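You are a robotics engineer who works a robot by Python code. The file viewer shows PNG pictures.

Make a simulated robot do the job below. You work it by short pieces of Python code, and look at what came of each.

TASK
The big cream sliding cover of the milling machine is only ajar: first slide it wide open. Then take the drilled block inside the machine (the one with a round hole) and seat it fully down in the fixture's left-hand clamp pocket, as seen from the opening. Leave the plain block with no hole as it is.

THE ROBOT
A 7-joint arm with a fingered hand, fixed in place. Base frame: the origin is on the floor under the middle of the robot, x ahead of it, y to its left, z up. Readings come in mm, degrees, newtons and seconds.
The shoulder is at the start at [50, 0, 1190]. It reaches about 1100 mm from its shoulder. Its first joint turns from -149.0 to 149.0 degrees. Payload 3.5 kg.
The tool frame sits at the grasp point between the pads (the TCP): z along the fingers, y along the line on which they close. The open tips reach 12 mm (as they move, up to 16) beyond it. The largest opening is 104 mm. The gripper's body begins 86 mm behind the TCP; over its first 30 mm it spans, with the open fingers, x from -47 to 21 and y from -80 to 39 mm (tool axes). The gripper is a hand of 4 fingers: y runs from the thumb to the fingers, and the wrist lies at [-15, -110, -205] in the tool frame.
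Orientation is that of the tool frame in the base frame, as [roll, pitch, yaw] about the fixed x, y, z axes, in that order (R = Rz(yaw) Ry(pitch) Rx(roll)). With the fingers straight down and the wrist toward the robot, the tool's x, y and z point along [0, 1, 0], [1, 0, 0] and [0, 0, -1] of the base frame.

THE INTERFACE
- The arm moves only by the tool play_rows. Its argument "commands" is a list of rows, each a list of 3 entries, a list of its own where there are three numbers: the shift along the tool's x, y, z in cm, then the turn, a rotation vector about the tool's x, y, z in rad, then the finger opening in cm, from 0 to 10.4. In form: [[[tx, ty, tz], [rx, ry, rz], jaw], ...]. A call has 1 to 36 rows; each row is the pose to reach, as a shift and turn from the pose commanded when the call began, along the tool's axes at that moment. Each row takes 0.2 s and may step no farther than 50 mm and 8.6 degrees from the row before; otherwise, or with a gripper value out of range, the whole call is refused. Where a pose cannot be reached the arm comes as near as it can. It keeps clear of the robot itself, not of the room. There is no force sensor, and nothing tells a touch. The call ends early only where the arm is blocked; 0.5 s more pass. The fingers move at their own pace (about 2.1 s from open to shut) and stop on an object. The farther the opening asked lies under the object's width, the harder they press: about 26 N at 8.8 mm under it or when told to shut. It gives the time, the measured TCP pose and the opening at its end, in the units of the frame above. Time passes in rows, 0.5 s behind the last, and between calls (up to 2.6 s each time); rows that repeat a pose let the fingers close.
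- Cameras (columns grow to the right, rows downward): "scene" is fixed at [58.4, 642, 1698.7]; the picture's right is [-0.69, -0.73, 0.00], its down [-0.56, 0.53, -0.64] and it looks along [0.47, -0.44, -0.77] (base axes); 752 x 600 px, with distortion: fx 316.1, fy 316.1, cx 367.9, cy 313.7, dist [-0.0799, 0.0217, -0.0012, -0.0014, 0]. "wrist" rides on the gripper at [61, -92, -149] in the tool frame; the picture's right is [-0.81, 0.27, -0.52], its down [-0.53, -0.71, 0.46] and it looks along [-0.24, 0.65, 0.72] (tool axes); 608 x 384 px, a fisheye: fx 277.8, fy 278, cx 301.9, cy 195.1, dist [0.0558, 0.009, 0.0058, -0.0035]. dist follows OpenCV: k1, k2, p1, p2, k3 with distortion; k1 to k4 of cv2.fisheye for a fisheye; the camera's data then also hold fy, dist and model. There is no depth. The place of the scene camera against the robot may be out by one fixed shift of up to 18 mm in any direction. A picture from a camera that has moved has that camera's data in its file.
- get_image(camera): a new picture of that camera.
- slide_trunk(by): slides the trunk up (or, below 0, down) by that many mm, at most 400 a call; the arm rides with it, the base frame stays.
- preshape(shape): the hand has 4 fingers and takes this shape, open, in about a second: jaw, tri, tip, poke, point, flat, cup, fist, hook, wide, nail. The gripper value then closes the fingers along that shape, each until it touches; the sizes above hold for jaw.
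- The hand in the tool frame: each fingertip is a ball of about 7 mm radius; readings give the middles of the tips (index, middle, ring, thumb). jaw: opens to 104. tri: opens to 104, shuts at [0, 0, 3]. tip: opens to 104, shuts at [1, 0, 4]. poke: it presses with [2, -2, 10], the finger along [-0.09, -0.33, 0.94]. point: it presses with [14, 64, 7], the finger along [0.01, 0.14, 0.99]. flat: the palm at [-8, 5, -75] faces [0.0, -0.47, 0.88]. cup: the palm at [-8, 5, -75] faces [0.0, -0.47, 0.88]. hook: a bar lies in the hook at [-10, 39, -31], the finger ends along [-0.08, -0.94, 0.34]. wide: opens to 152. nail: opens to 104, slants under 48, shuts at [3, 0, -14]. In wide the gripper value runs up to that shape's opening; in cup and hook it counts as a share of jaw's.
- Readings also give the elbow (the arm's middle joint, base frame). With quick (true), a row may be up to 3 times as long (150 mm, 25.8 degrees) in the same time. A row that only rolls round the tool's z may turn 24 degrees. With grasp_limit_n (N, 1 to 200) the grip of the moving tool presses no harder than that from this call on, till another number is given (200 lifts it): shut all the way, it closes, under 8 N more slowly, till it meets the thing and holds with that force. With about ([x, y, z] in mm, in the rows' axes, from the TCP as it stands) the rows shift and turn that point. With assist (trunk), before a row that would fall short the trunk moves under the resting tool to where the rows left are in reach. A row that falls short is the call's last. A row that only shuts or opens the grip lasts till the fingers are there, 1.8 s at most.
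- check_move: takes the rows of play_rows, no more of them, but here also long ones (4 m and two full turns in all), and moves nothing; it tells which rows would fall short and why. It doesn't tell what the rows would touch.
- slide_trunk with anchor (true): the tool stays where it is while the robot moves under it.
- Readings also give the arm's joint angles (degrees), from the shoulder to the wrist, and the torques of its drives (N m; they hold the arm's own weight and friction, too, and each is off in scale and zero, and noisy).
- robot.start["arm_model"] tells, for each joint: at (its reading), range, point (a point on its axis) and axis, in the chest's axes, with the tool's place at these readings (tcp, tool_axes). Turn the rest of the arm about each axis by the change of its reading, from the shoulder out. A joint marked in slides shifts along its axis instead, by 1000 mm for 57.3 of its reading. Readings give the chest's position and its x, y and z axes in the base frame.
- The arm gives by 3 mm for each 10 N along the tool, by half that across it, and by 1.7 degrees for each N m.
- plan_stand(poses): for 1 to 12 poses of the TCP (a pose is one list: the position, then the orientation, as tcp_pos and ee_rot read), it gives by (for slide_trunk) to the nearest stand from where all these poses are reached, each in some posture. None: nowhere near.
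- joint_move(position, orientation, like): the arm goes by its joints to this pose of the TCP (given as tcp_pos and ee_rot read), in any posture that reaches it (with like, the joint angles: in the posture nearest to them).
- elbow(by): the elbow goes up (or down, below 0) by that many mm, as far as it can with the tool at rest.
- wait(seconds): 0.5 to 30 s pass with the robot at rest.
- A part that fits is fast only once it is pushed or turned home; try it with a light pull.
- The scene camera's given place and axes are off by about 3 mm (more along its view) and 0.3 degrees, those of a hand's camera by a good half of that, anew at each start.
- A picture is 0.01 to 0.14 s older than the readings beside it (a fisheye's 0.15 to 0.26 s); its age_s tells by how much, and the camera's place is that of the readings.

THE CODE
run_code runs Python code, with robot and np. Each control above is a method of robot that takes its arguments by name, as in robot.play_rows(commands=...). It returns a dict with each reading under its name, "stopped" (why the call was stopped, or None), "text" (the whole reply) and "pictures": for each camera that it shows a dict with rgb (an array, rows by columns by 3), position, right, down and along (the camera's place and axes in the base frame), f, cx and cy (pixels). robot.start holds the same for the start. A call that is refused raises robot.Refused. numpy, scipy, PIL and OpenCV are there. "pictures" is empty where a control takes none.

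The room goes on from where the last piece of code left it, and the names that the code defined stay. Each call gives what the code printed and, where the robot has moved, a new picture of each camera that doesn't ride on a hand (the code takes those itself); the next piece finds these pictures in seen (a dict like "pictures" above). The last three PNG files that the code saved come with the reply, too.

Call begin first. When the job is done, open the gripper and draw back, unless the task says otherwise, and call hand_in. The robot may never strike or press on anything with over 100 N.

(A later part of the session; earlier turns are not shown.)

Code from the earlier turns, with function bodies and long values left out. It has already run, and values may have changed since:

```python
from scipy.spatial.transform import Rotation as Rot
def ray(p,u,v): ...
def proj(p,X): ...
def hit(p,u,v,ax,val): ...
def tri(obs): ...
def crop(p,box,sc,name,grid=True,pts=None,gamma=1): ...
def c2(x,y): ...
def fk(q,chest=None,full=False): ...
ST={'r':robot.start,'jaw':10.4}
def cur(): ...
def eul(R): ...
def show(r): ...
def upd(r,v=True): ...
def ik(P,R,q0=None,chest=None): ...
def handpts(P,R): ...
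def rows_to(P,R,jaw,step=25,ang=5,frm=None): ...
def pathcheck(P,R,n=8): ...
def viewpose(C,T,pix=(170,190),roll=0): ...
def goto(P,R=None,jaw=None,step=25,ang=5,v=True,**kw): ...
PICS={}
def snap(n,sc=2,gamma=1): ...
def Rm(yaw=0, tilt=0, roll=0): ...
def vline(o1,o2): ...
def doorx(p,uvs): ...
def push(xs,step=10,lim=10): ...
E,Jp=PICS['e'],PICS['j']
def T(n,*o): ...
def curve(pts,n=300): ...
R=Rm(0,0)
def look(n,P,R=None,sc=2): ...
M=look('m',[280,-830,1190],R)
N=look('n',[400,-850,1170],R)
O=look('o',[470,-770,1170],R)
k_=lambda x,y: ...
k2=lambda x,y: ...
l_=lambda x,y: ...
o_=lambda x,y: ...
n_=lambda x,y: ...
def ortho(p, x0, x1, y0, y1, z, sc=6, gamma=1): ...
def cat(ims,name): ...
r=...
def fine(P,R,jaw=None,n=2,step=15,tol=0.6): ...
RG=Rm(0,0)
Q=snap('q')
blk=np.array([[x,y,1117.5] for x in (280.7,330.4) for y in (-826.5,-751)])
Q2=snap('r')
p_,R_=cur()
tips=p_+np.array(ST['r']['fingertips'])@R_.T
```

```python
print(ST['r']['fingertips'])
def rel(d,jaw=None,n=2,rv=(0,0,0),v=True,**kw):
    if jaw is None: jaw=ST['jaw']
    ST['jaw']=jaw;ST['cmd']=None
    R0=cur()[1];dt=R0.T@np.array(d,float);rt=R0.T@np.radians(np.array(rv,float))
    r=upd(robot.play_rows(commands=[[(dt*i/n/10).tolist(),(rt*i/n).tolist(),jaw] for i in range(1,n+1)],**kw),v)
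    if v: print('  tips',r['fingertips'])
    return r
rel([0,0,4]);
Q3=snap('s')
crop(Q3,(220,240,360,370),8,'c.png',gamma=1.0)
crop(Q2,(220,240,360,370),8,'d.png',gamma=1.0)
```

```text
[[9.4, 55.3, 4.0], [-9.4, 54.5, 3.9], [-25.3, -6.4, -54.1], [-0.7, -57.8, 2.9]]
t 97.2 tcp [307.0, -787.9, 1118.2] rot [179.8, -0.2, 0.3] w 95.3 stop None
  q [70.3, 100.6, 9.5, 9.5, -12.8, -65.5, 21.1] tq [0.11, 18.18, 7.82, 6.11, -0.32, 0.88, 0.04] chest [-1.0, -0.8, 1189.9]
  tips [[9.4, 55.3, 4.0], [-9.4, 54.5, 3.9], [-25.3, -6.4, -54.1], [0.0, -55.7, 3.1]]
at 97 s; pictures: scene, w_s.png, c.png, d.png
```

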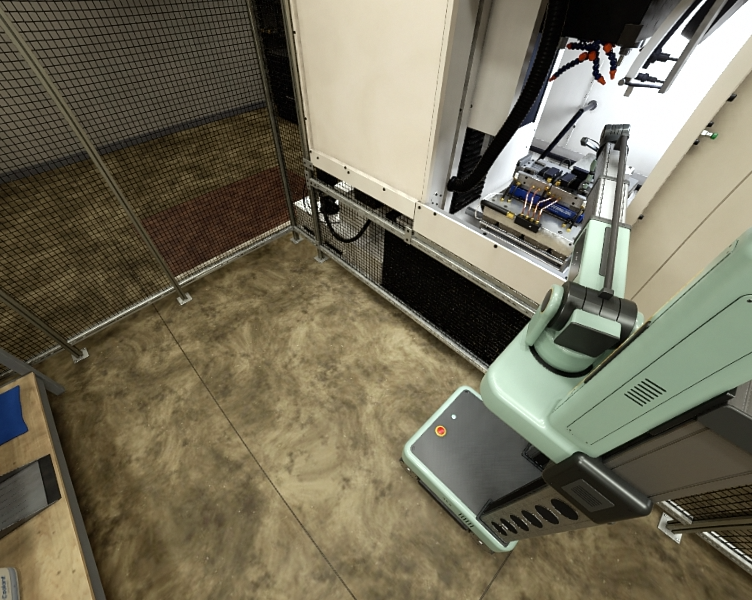

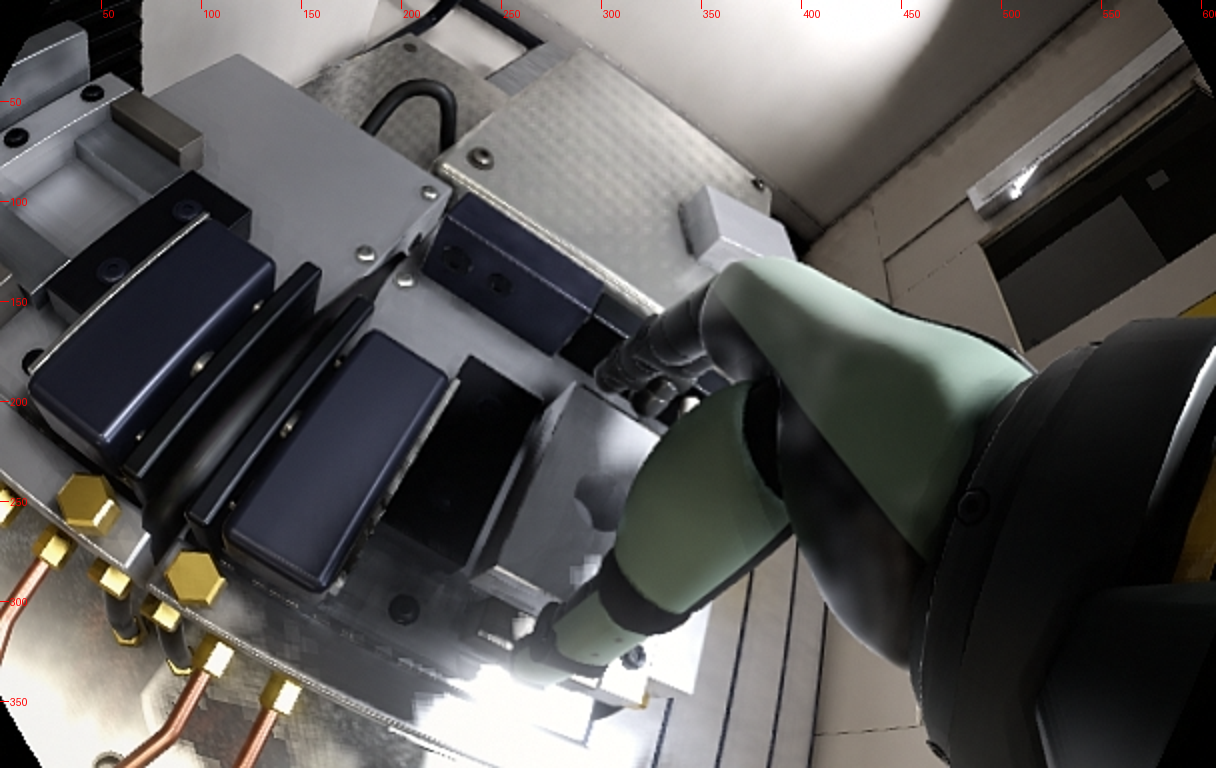

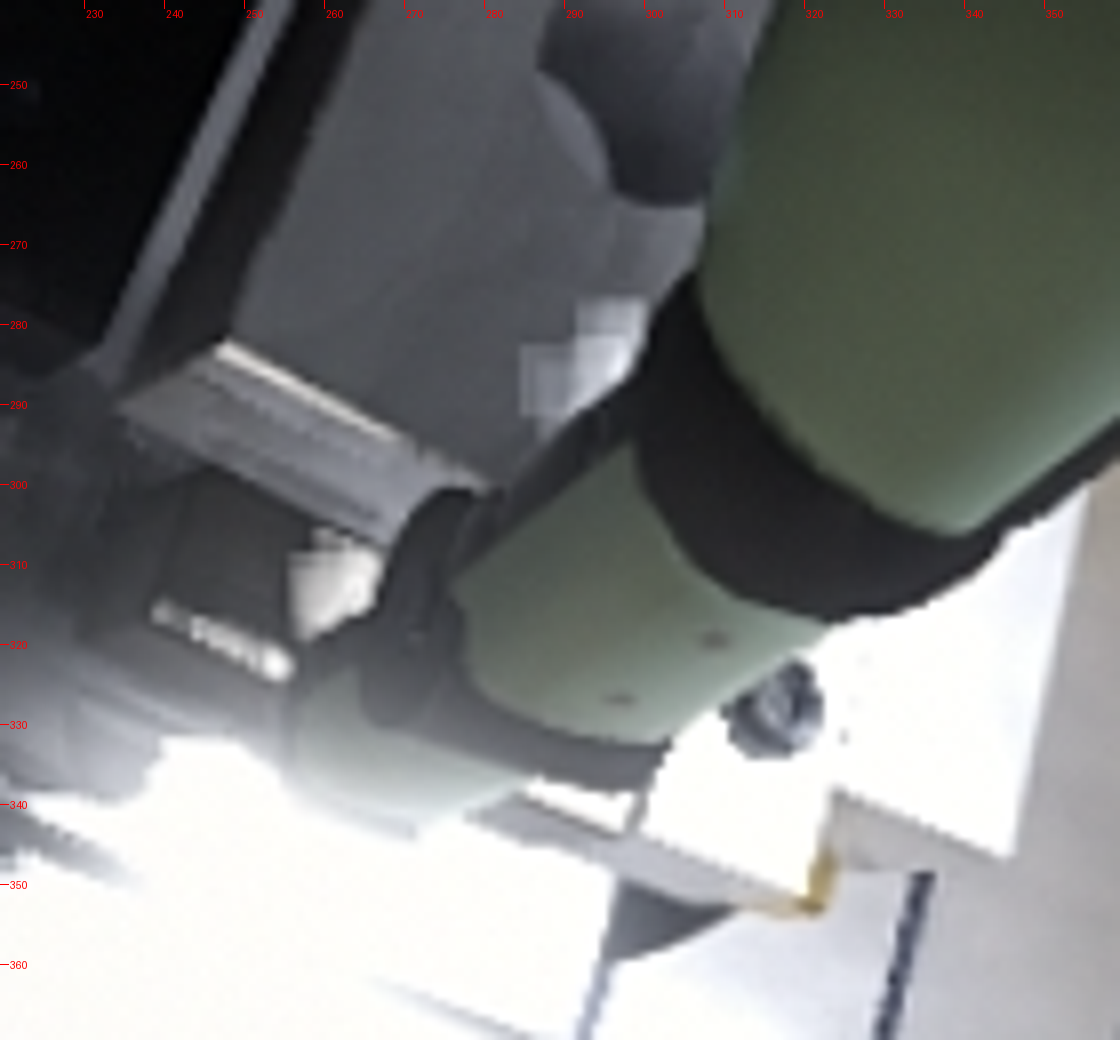

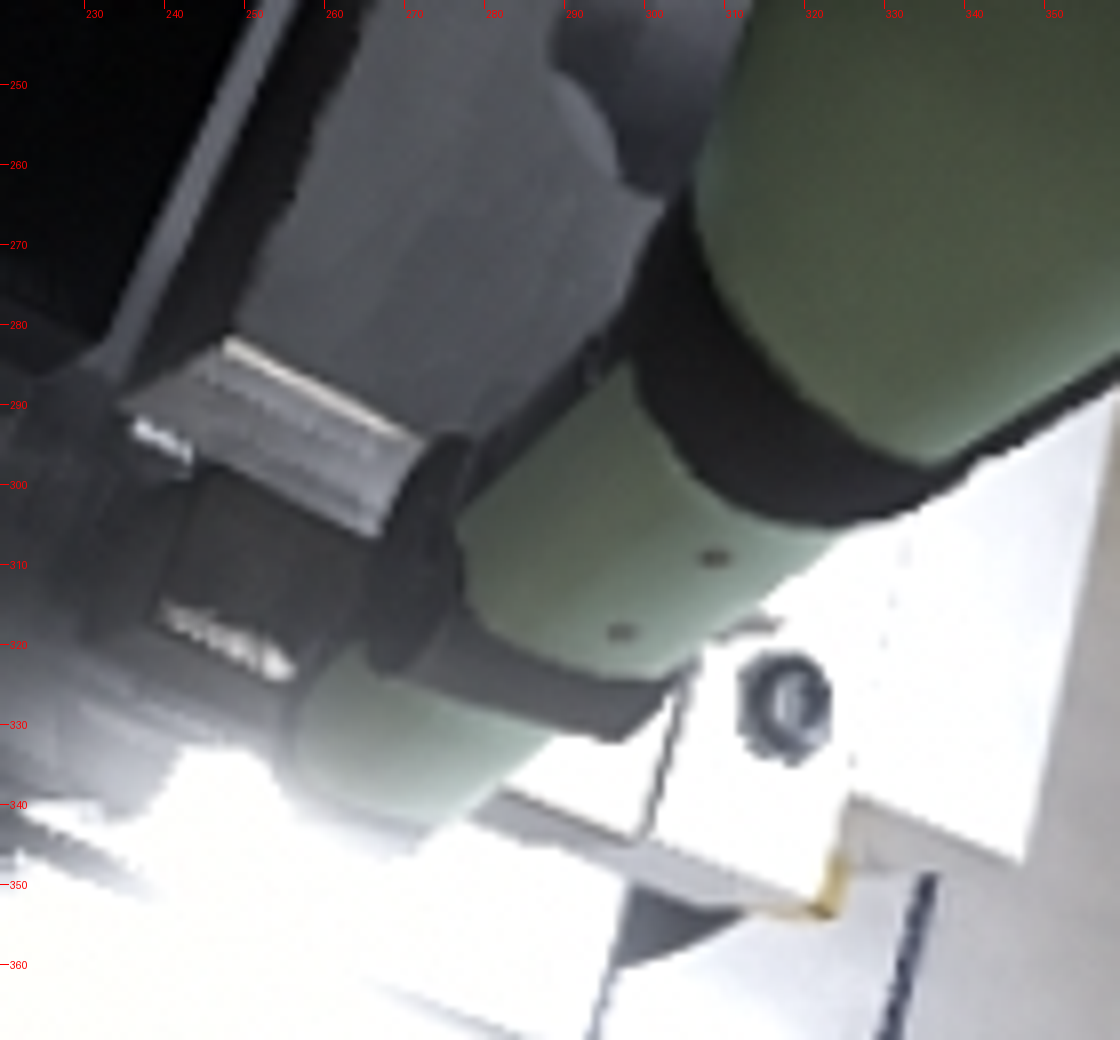

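```python
Pp=PICS['p']
crop(Pp,(85,205,135,255),14,'c.png',gamma=0.7)
crop(O,(365,335,425,384),14,'d.png',gamma=1.3)
r=rel([0,0,0],jaw=8.4,n=3)
for i in range(5):
    t0=np.array(ST['r']['fingertips'])
    r=rel([0,0,-1],n=1,v=False);t=np.array(r['fingertips']);print(r['tcp_pos'],r['fingertips'],r['joint torques'][1])
    if np.abs(t-t0).max()>0.35: break
```

```text
t 98.6 tcp [307.0, -787.9, 1118.2] rot [179.8, -0.2, 0.3] w 83.1 stop None
  q [70.3, 100.6, 9.5, 9.5, -12.8, -65.5, 21.1] tq [0.2, 17.94, 7.23, 5.54, -0.29, 0.96, 0.04] chest [-1.0, -0.8, 1189.9]
  tips [[8.6, 48.8, 4.4], [-9.6, 48.7, 4.2], [-25.3, -6.4, -54.1], [-0.2, -49.8, 2.6]]
[307.7, -787.8, 1118.1] [[8.6, 48.8, 4.4], [-9.6, 48.7, 4.2], [-25.3, -6.4, -54.1], [-0.2, -49.8, 2.6]] 17.42
[305.8, -789.4, 1116.1] [[8.6, 48.8, 4.4], [-9.6, 48.7, 4.2], [-25.3, -6.4, -54.1], [-0.2, -49.8, 2.6]] 17.0
[306.4, -787.6, 1115.1] [[8.6, 48.8, 4.4], [-9.6, 48.7, 4.2], [-25.3, -6.4, -54.1], [-0.2, -49.8, 2.6]] 15.7
[306.3, -787.6, 1115.2] [[8.6, 48.8, 4.4], [-9.6, 48.7, 4.2], [-25.3, -6.4, -54.1], [-0.2, -49.8, 2.6]] 14.68
[306.3, -787.6, 1115.1] [[8.6, 48.8, 4.4], [-9.6, 48.7, 4.2], [-25.3, -6.4, -54.1], [-0.2, -49.8, 2.6]] 14.08
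at 101 s; pictures: scene, c.png, d.png
```

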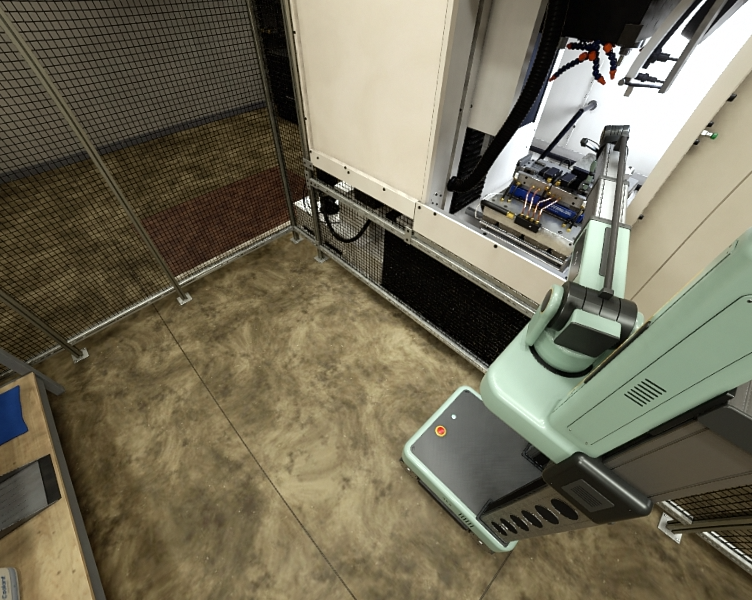

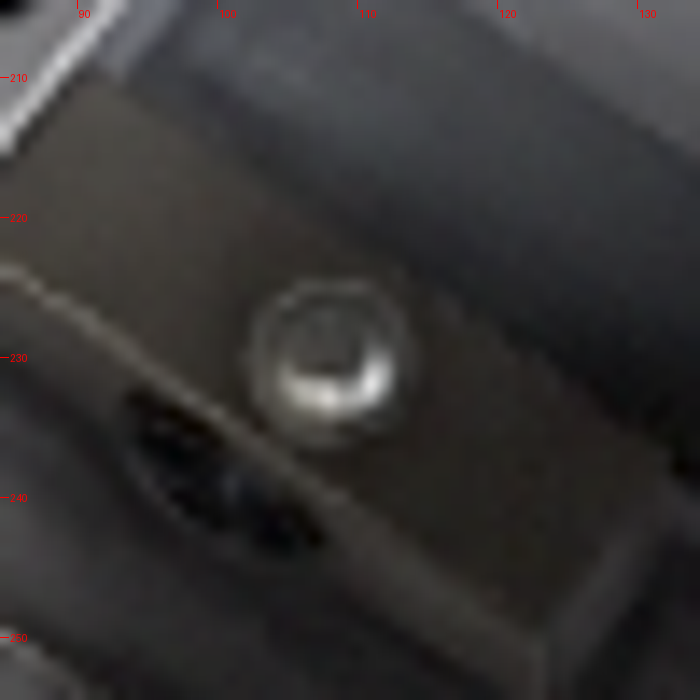

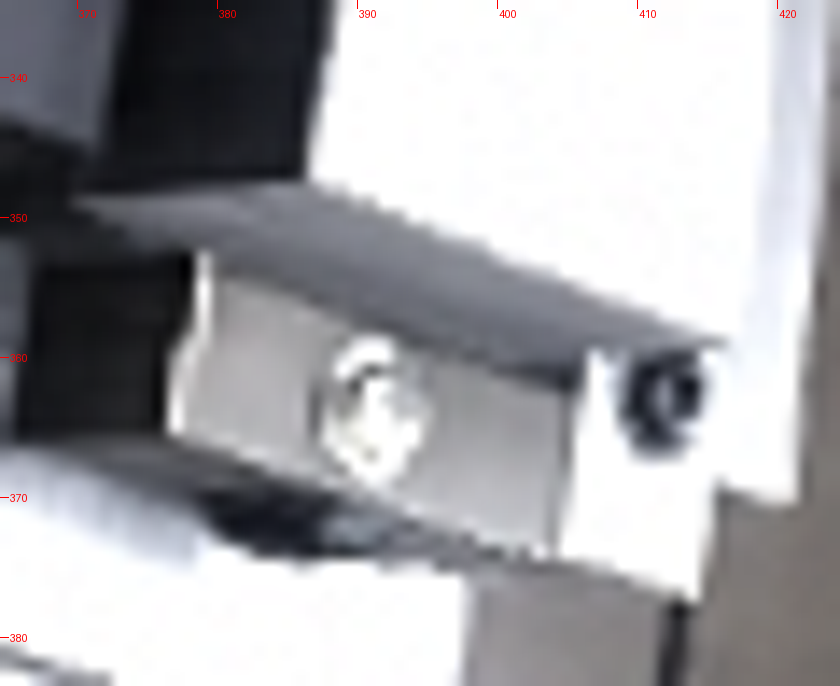

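```python
rel([0,0,3],n=1)
rel([0,0,0],jaw=7.4,n=3)
rel([0,0,0],jaw=6.0,n=5,grasp_limit_n=25)
U=snap('u')
p_,R_=cur()
tips=p_+np.array(ST['r']['fingertips'])@R_.T;print(tips)
crop(U,(180,140,380,370),5,'c.png',pts=np.vstack([blk,tips]),gamma=0.8)
```

```text
t 102.3 tcp [304.2, -787.6, 1116.2] rot [-180.0, -0.1, 0.0] w 82.9 stop None
  q [70.5, 100.4, 9.4, 9.4, -12.7, -65.5, 21.0] tq [0.28, 17.25, 6.98, 5.11, -0.46, 1.09, 0.04] chest [-1.0, -0.7, 1189.8]
  tips [[8.6, 48.8, 4.4], [-9.6, 48.7, 4.2], [-25.3, -6.4, -54.1], [-0.2, -49.8, 2.6]]
t 103.8 tcp [304.5, -786.2, 1115.9] rot [179.8, -0.2, 0.3] w 74.8 stop None
  q [70.4, 100.4, 9.4, 9.4, -12.6, -65.5, 20.9] tq [0.96, 17.53, 11.17, 9.58, -0.57, 2.03, 0.08] chest [-1.0, -0.2, 1189.9]
  tips [[8.3, 43.5, 5.6], [-9.6, 43.3, 3.8], [-24.6, -6.2, -63.9], [0.5, -44.9, 3.0]]
t 105.1 tcp [304.5, -785.9, 1116.0] rot [179.9, -0.2, 0.2] w 72.1 stop None
  q [70.4, 100.4, 9.4, 9.4, -12.6, -65.5, 20.9] tq [0.85, 17.58, 12.41, 10.92, -0.53, 2.26, 0.08] chest [-1.1, -0.1, 1189.9]
  tips [[8.3, 40.9, 5.3], [-8.8, 42.1, 4.1], [-24.1, -3.6, -65.4], [0.1, -44.0, 3.7]]
[[ 313.  -826.8 1110.8]
 [ 295.9 -828.  1111.9]
 [ 280.2 -782.3 1181.3]
 [ 304.5 -741.9 1112.2]]
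at 105 s; pictures: scene, w_u.png, c.png
```

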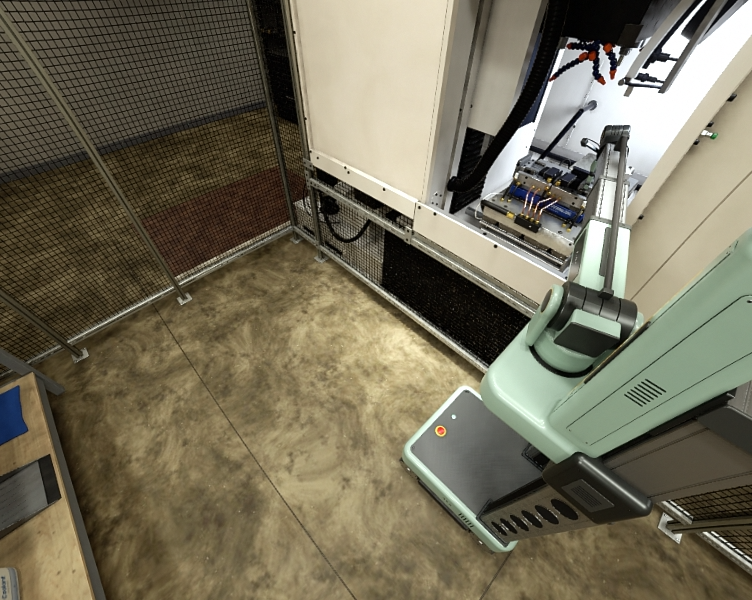

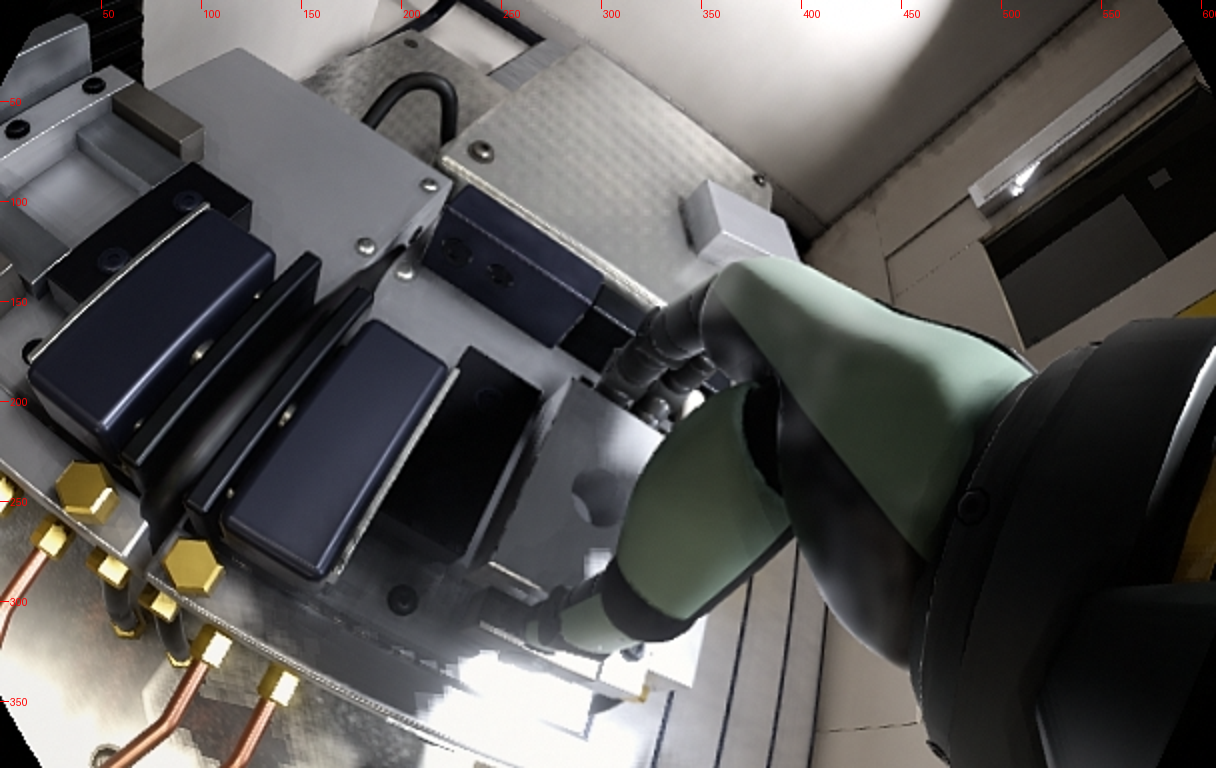

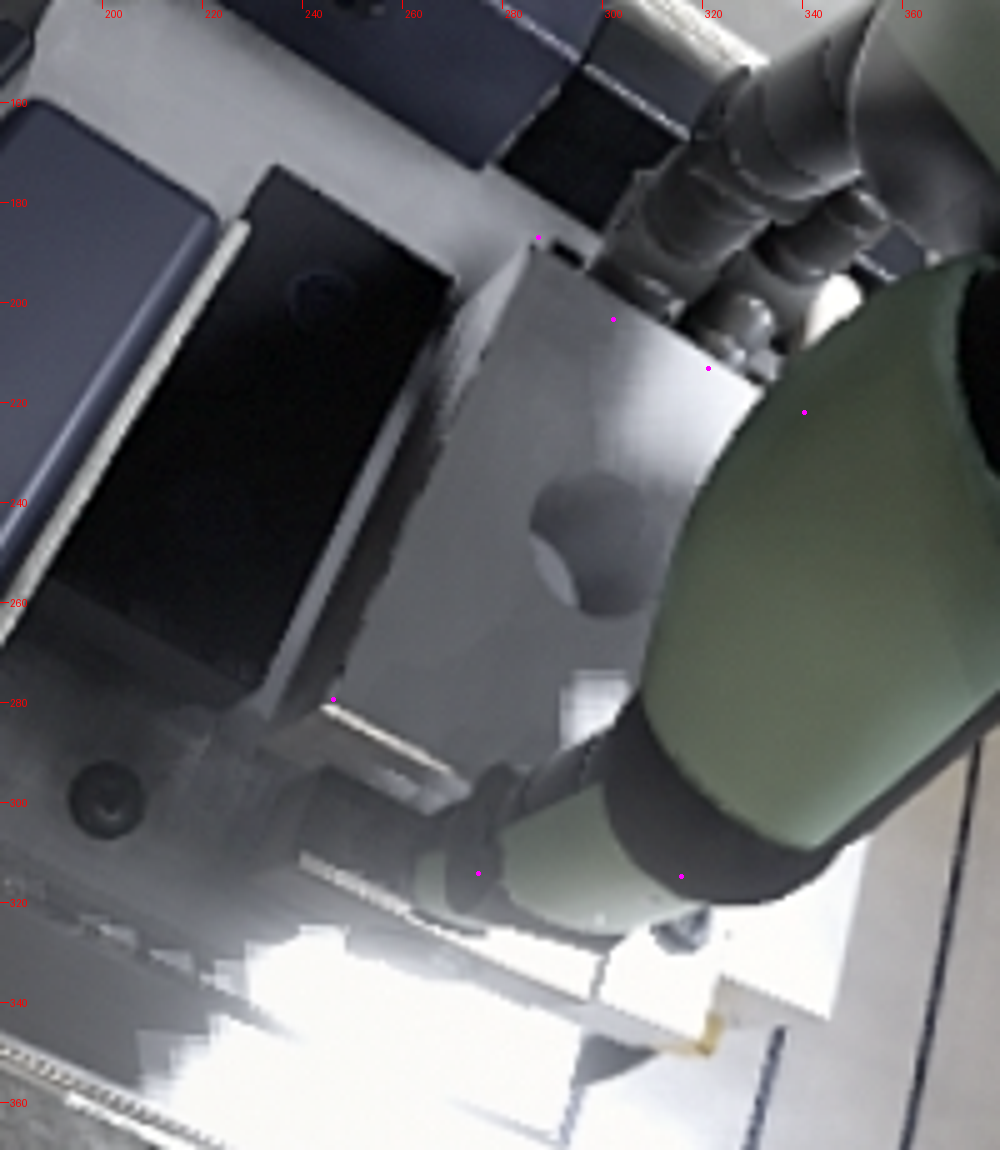

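```python
robot.wait(seconds=0.5);U=snap('u')
cat([ortho(Q3,280,370,-850,-715,1117.5,sc=7,gamma=.7),ortho(U,280,370,-850,-715,1117.5,sc=7,gamma=.7)],'c.png')
cat([ortho(Q3,280,370,-850,-715,1099.5,sc=7,gamma=.6),ortho(U,280,370,-850,-715,1099.5,sc=7,gamma=.6)],'d.png')
```

```text
at 106 s; pictures: scene, w_u.png, c.png, d.png
```

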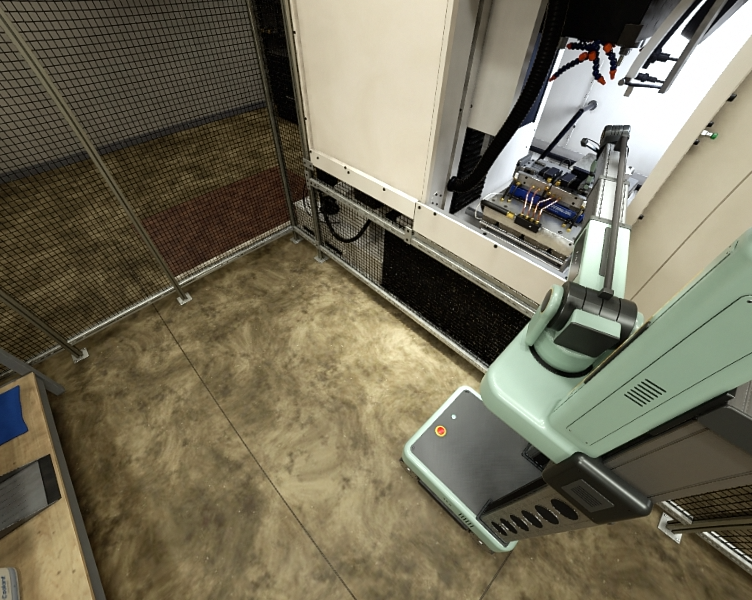

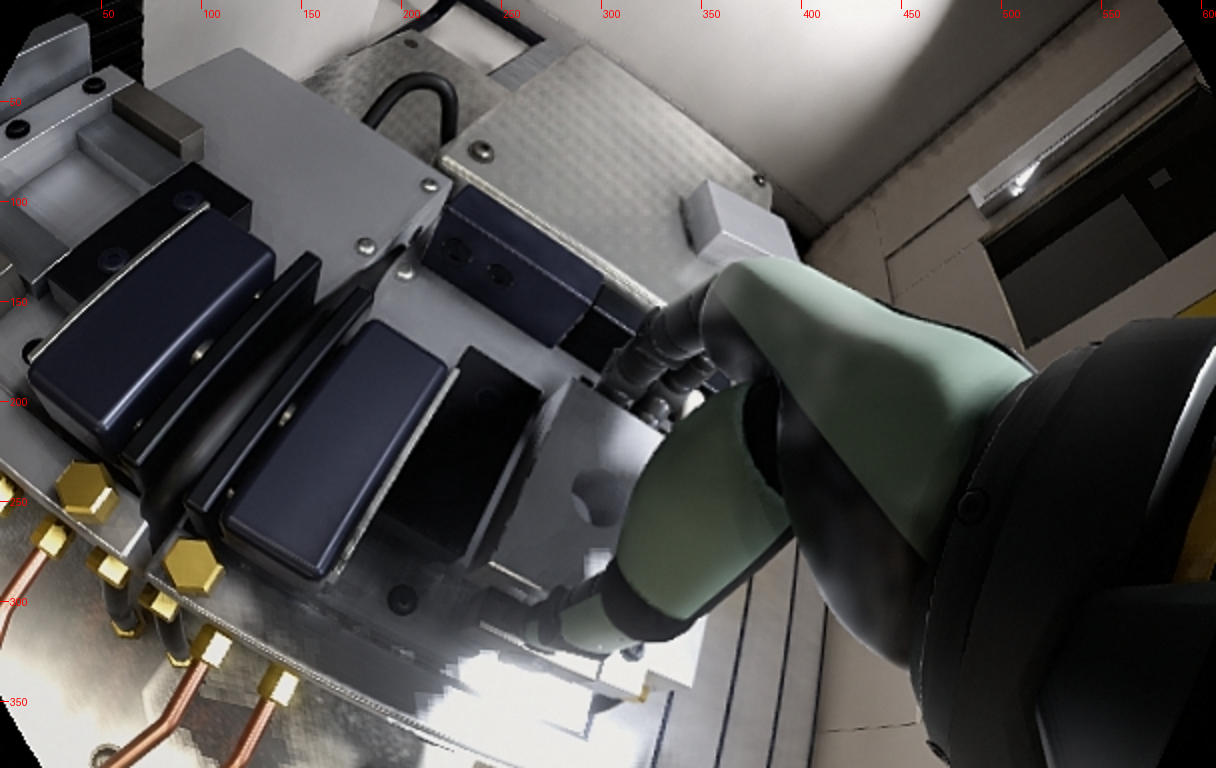

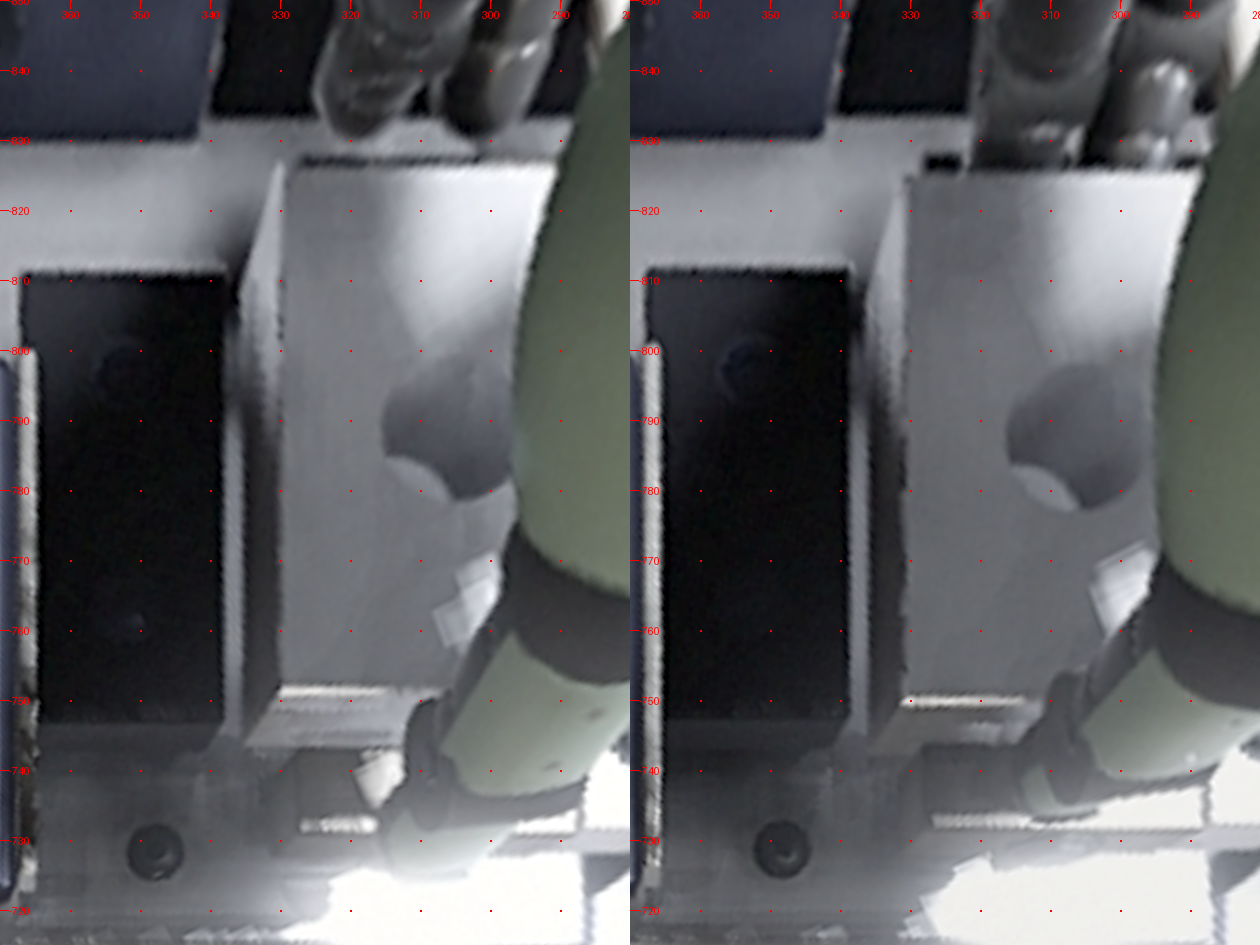

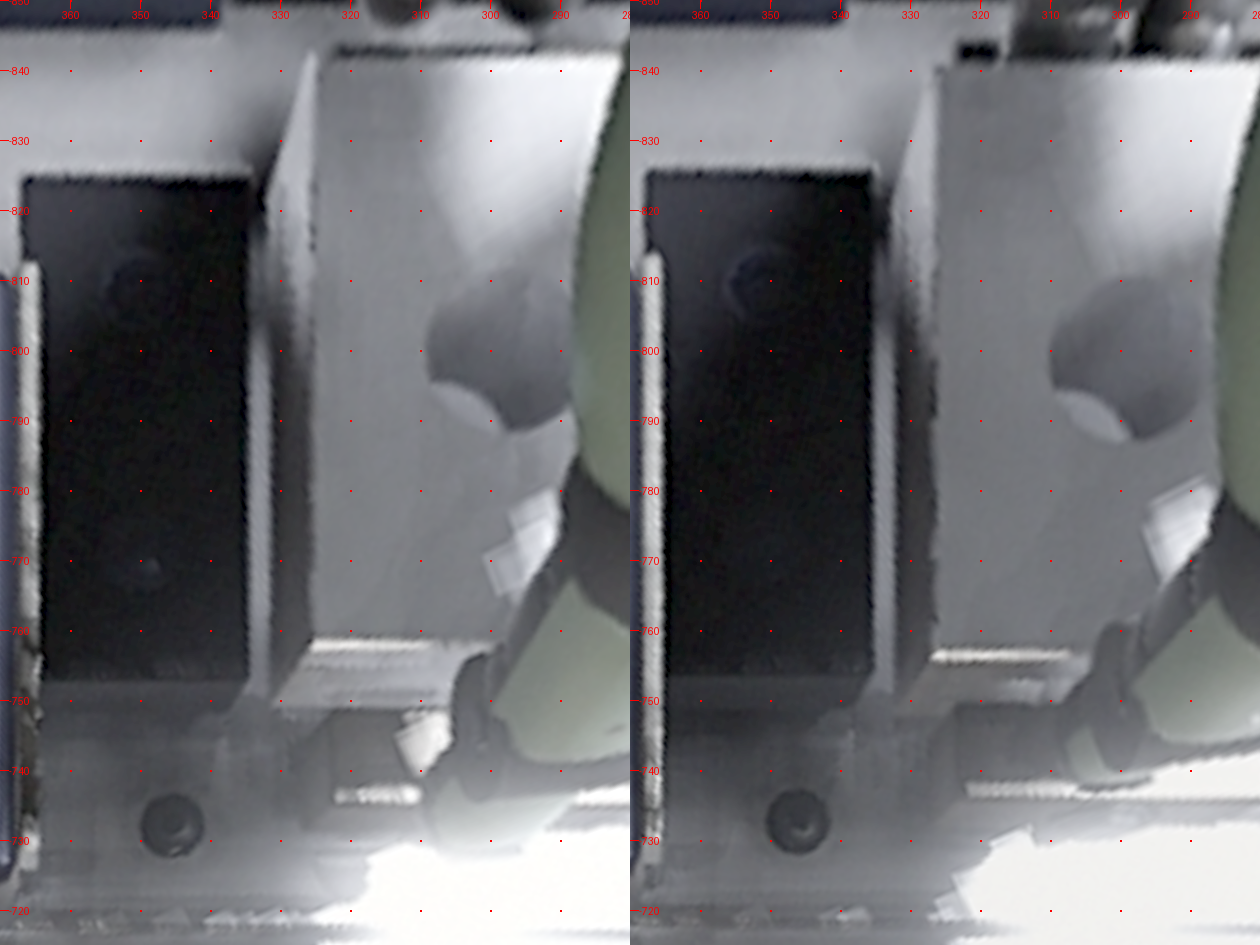

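```python
rel([0,0,2],n=2)
rel([0,0,2],n=2)
robot.wait(seconds=0.5);V=snap('v')
cat([ortho(U,280,370,-850,-715,1117.5,sc=7,gamma=.7),ortho(V,280,370,-850,-715,1117.5+cur()[0][2]-1116,sc=7,gamma=.7)],'c.png')
```

```text
t 106.1 tcp [304.5, -786.0, 1116.0] rot [179.9, -0.2, 0.2] w 72.1 stop None
  q [70.4, 100.4, 9.4, 9.4, -12.6, -65.5, 20.9] tq [0.29, 19.58, 14.01, 12.59, -0.6, 2.86, 0.17] chest [-1.1, -0.3, 1189.8]
  tips [[8.3, 40.9, 5.3], [-8.8, 42.1, 4.1], [-24.1, -3.6, -65.4], [0.1, -44.0, 3.7]]
t 106.6 tcp [304.6, -785.9, 1116.3] rot [179.7, -0.1, 0.2] w 72.1 stop None
  q [70.4, 100.5, 9.4, 9.4, -12.7, -65.4, 21.0] tq [0.07, 21.86, 14.74, 13.46, -0.46, 3.16, 0.23] chest [-1.0, -0.4, 1189.8]
  tips [[8.3, 40.9, 5.3], [-8.8, 42.1, 4.1], [-24.1, -3.6, -65.4], [0.1, -44.0, 3.7]]
at 107 s; pictures: scene, w_v.png, c.png
```

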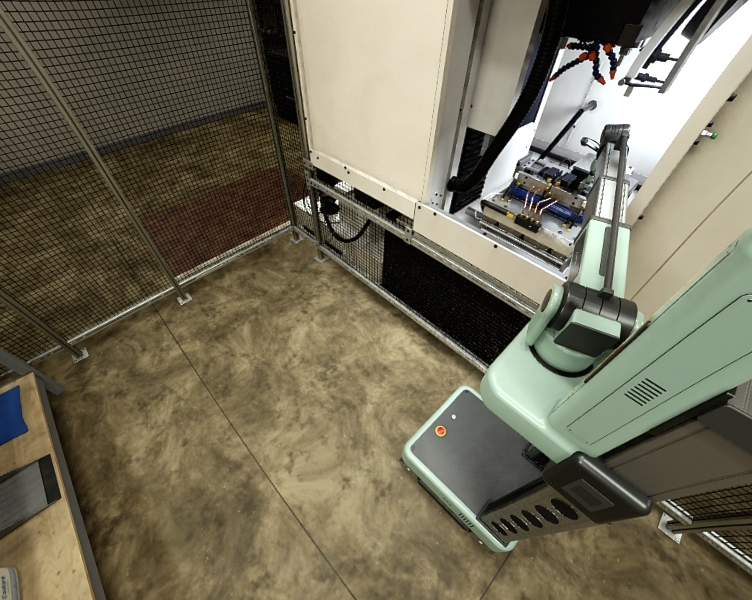

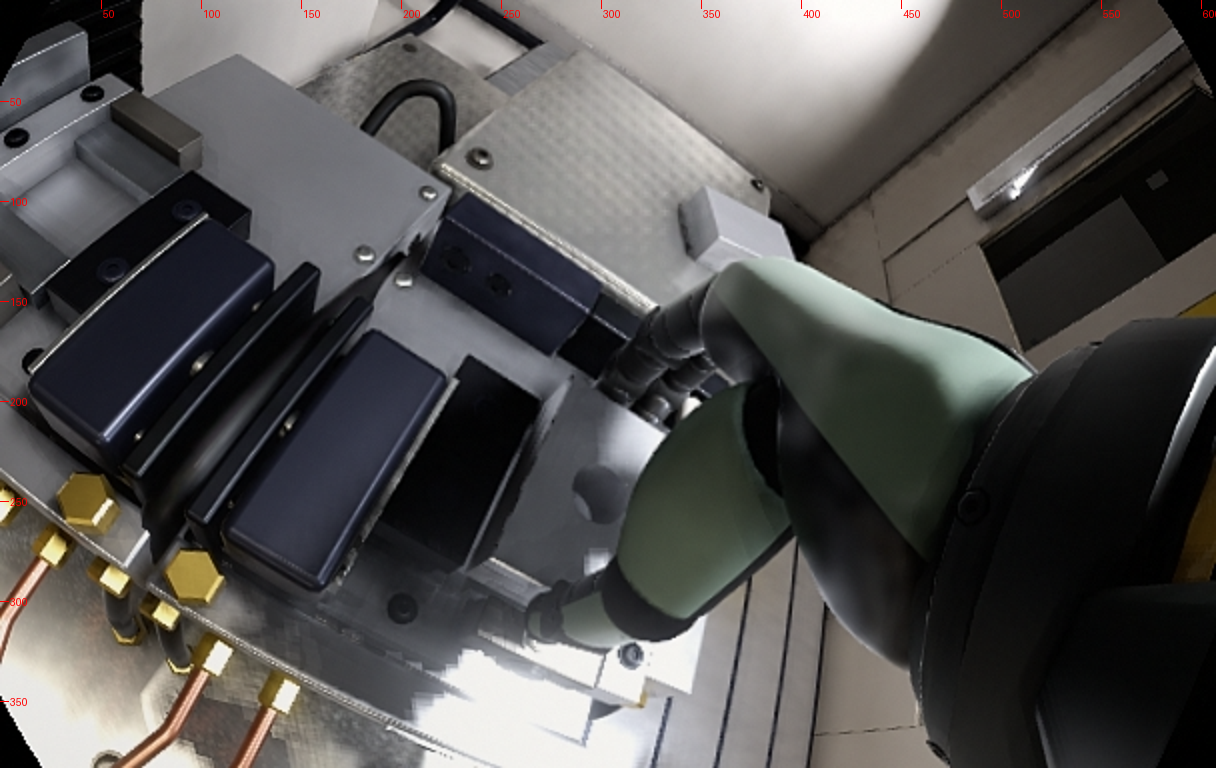

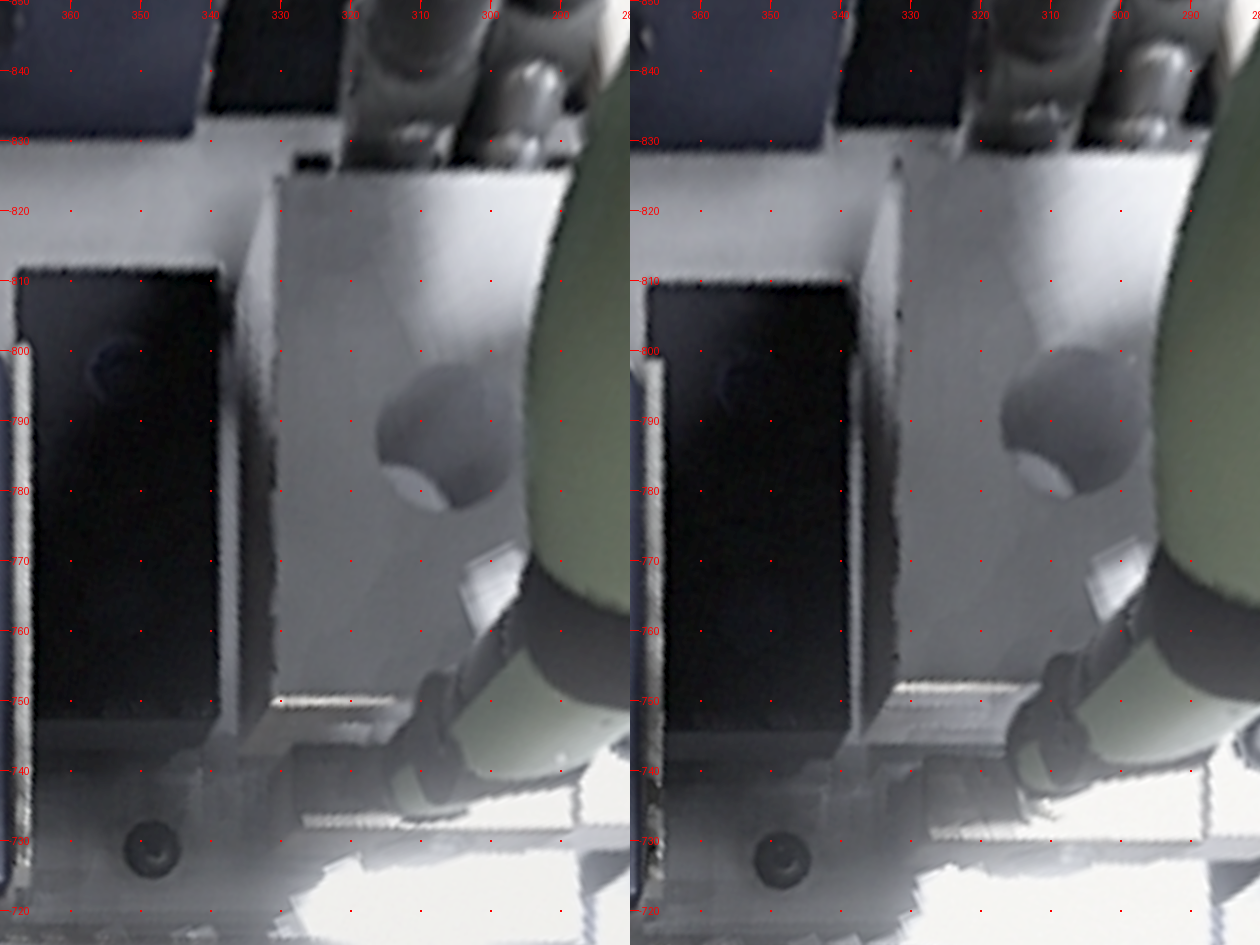

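```python
r=upd(robot.wait(seconds=0.5));print(r['fingertips'])
rel([0,0,5],n=3)
rel([0,0,10],n=4)
r=upd(robot.wait(seconds=0.5));V2=snap('v2')
cat([ortho(V,280,370,-850,-715,1117.5+V['position'][2]-U['position'][2],sc=7,gamma=.7),ortho(V2,280,370,-850,-715,1117.5+V2['position'][2]-U['position'][2],sc=7,gamma=.7)],'c.png')
```

```text
t 107.6 tcp [305.2, -786.0, 1117.9] rot [179.7, -0.2, 0.2] w 68.2 stop None
  q [70.3, 100.6, 9.4, 9.4, -12.7, -65.5, 21.1] tq [0.31, 19.11, 8.08, 6.28, -0.33, 1.34, 0.06] chest [-0.9, -0.0, 1189.2]
[[7.9, 43.4, 4.0], [-9.3, 43.6, 3.2], [-24.1, -3.6, -65.4], [0.4, -41.9, 2.9]]
t 109.9 tcp [306.2, -787.6, 1125.8] rot [179.7, -0.2, 0.2] w 66.8 stop None
  q [70.4, 101.2, 9.5, 9.5, -12.7, -66.1, 20.9] tq [0.46, 19.39, 8.44, 6.76, -0.34, 1.33, 0.05] chest [-0.9, -0.0, 1189.1]
  tips [[7.9, 43.4, 4.0], [-8.1, 42.9, 3.7], [-24.1, -3.6, -65.4], [-0.3, -41.5, 2.7]]
t 111.1 tcp [306.1, -789.7, 1135.3] rot [179.7, -0.2, 0.2] w 67.0 stop None
  q [70.4, 101.9, 9.6, 9.6, -12.6, -66.8, 20.7] tq [0.36, 19.73, 9.18, 7.31, -0.33, 1.25, 0.03] chest [-0.9, -0.0, 1189.1]
  tips [[7.9, 43.4, 4.0], [-8.5, 43.1, 3.9], [-24.1, -3.6, -65.4], [-0.3, -41.5, 2.7]]
t 111.6 tcp [306.1, -789.8, 1135.4] rot [179.7, -0.2, 0.2] w 67.0 stop None
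  q [70.4, 101.9, 9.6, 9.6, -12.6, -66.8, 20.7] tq [0.26, 19.15, 8.71, 7.17, -0.35, 1.35, 0.06] chest [-0.9, -0.0, 1189.2]
at 112 s; pictures: scene, w_v2.png, c.png
```

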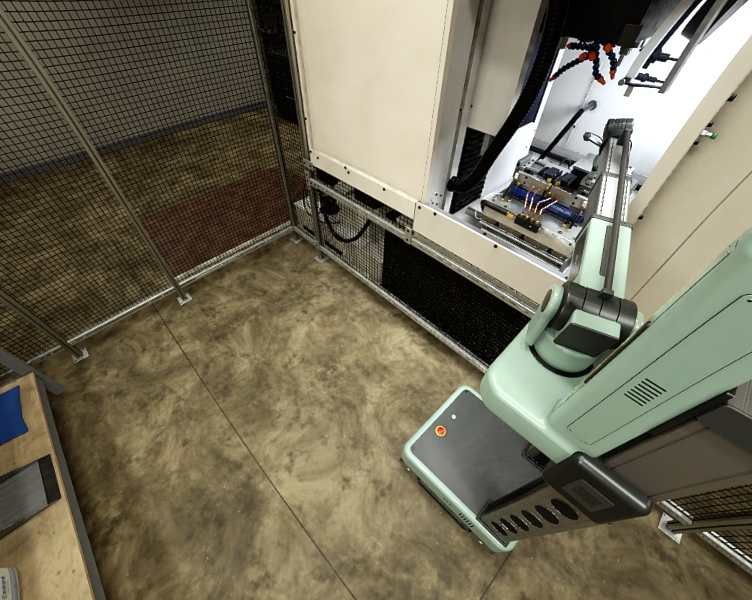

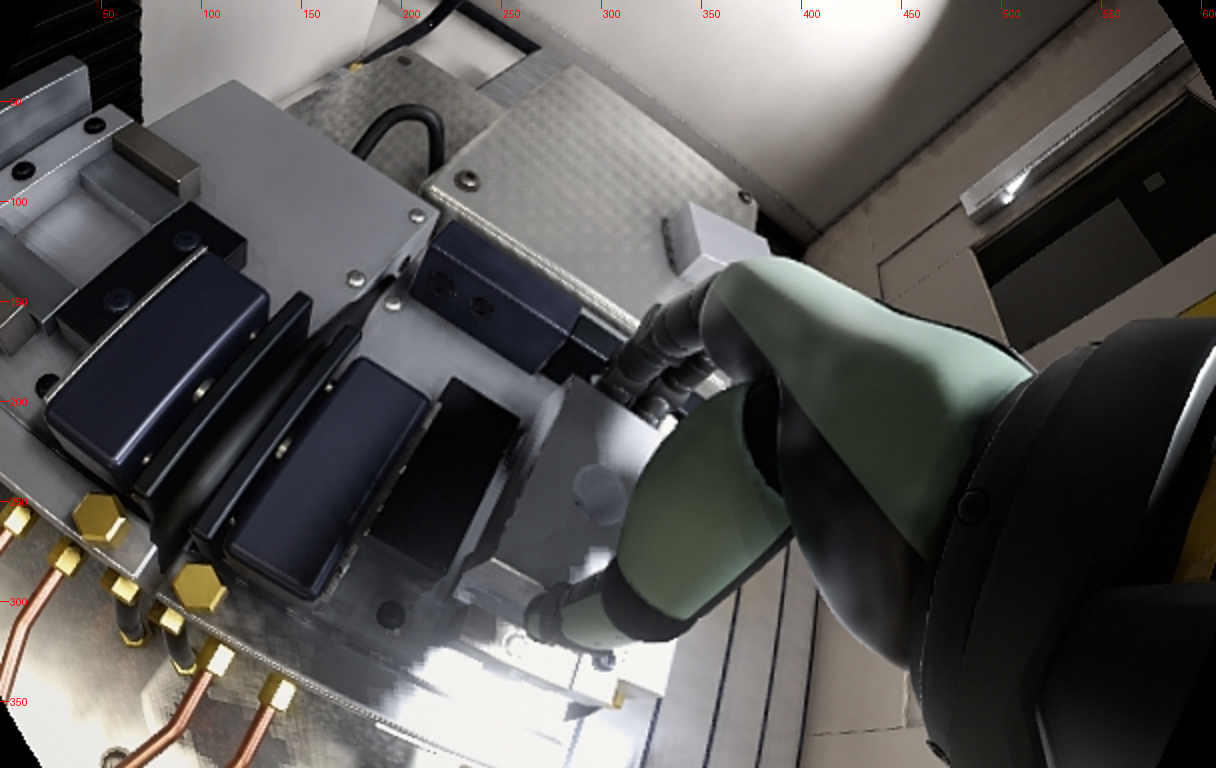

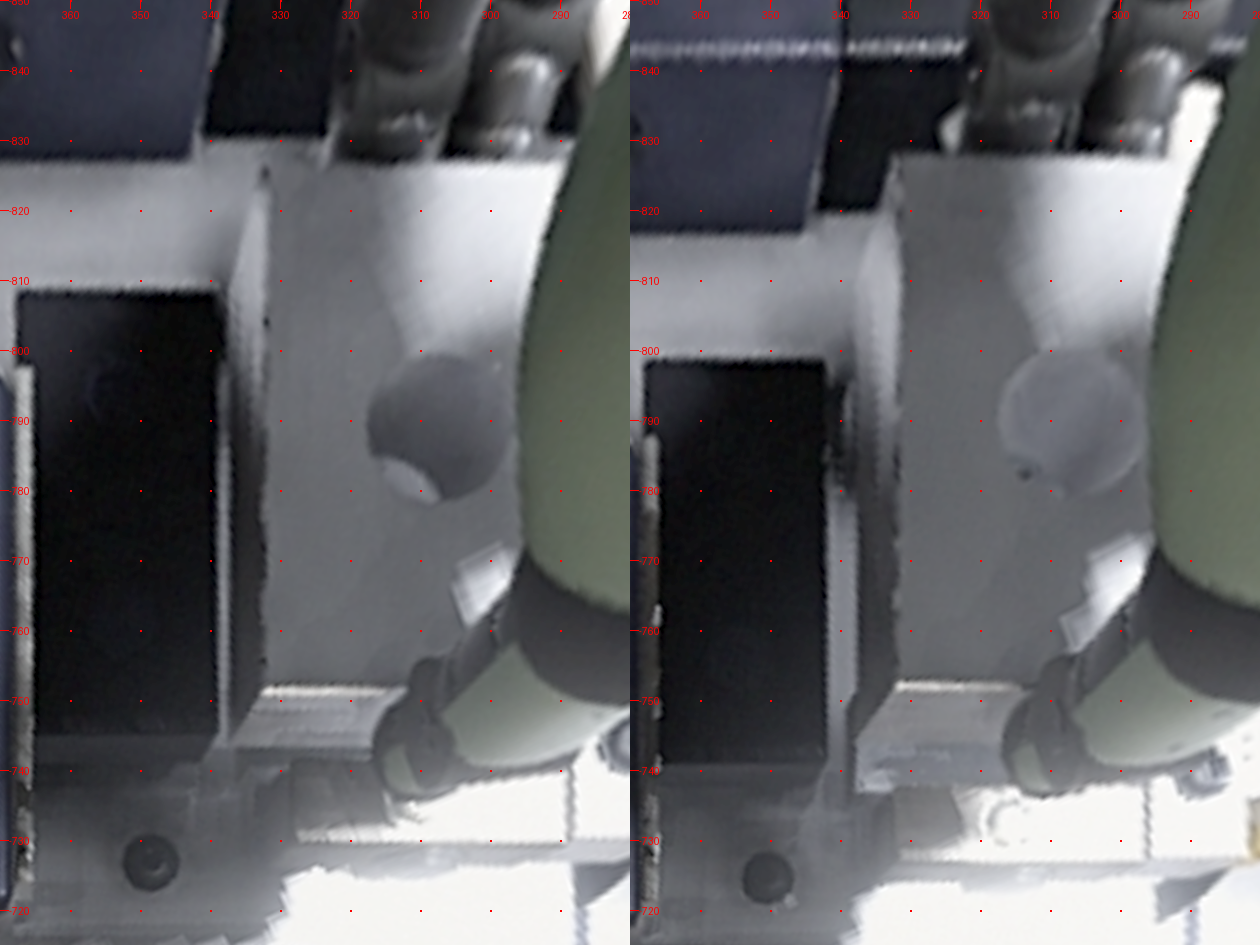

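```python
rel([0,0,30],n=5)
r=upd(robot.wait(seconds=0.5));V3=snap('v3')
crop(Jp,(60,0,300,250),4,'c.png',gamma=0.5)
crop(PICS['h'],(0,130,240,384),4,'d.png',gamma=0.5)
crop(seen['scene'],(490,60,660,230),6,'s.png',gamma=0.7)
```

```text
t 113.1 tcp [305.1, -788.8, 1165.5] rot [179.7, -0.2, 0.2] w 67.0 stop None
  q [70.4, 104.2, 9.7, 9.7, -12.4, -69.0, 20.2] tq [0.02, 19.74, 11.09, 8.62, -0.35, 1.23, 0.05] chest [-0.9, -0.0, 1189.1]
  tips [[7.9, 43.4, 4.0], [-8.5, 43.1, 3.9], [-24.1, -3.6, -65.4], [-0.3, -41.5, 2.7]]
t 113.6 tcp [305.1, -788.8, 1165.6] rot [179.7, -0.2, 0.2] w 67.0 stop None
  q [70.4, 104.2, 9.7, 9.7, -12.4, -69.0, 20.2] tq [0.36, 19.18, 10.86, 8.29, -0.32, 1.34, 0.08] chest [-0.9, -0.0, 1189.2]
at 114 s; pictures: scene, c.png, d.png, s.png
```

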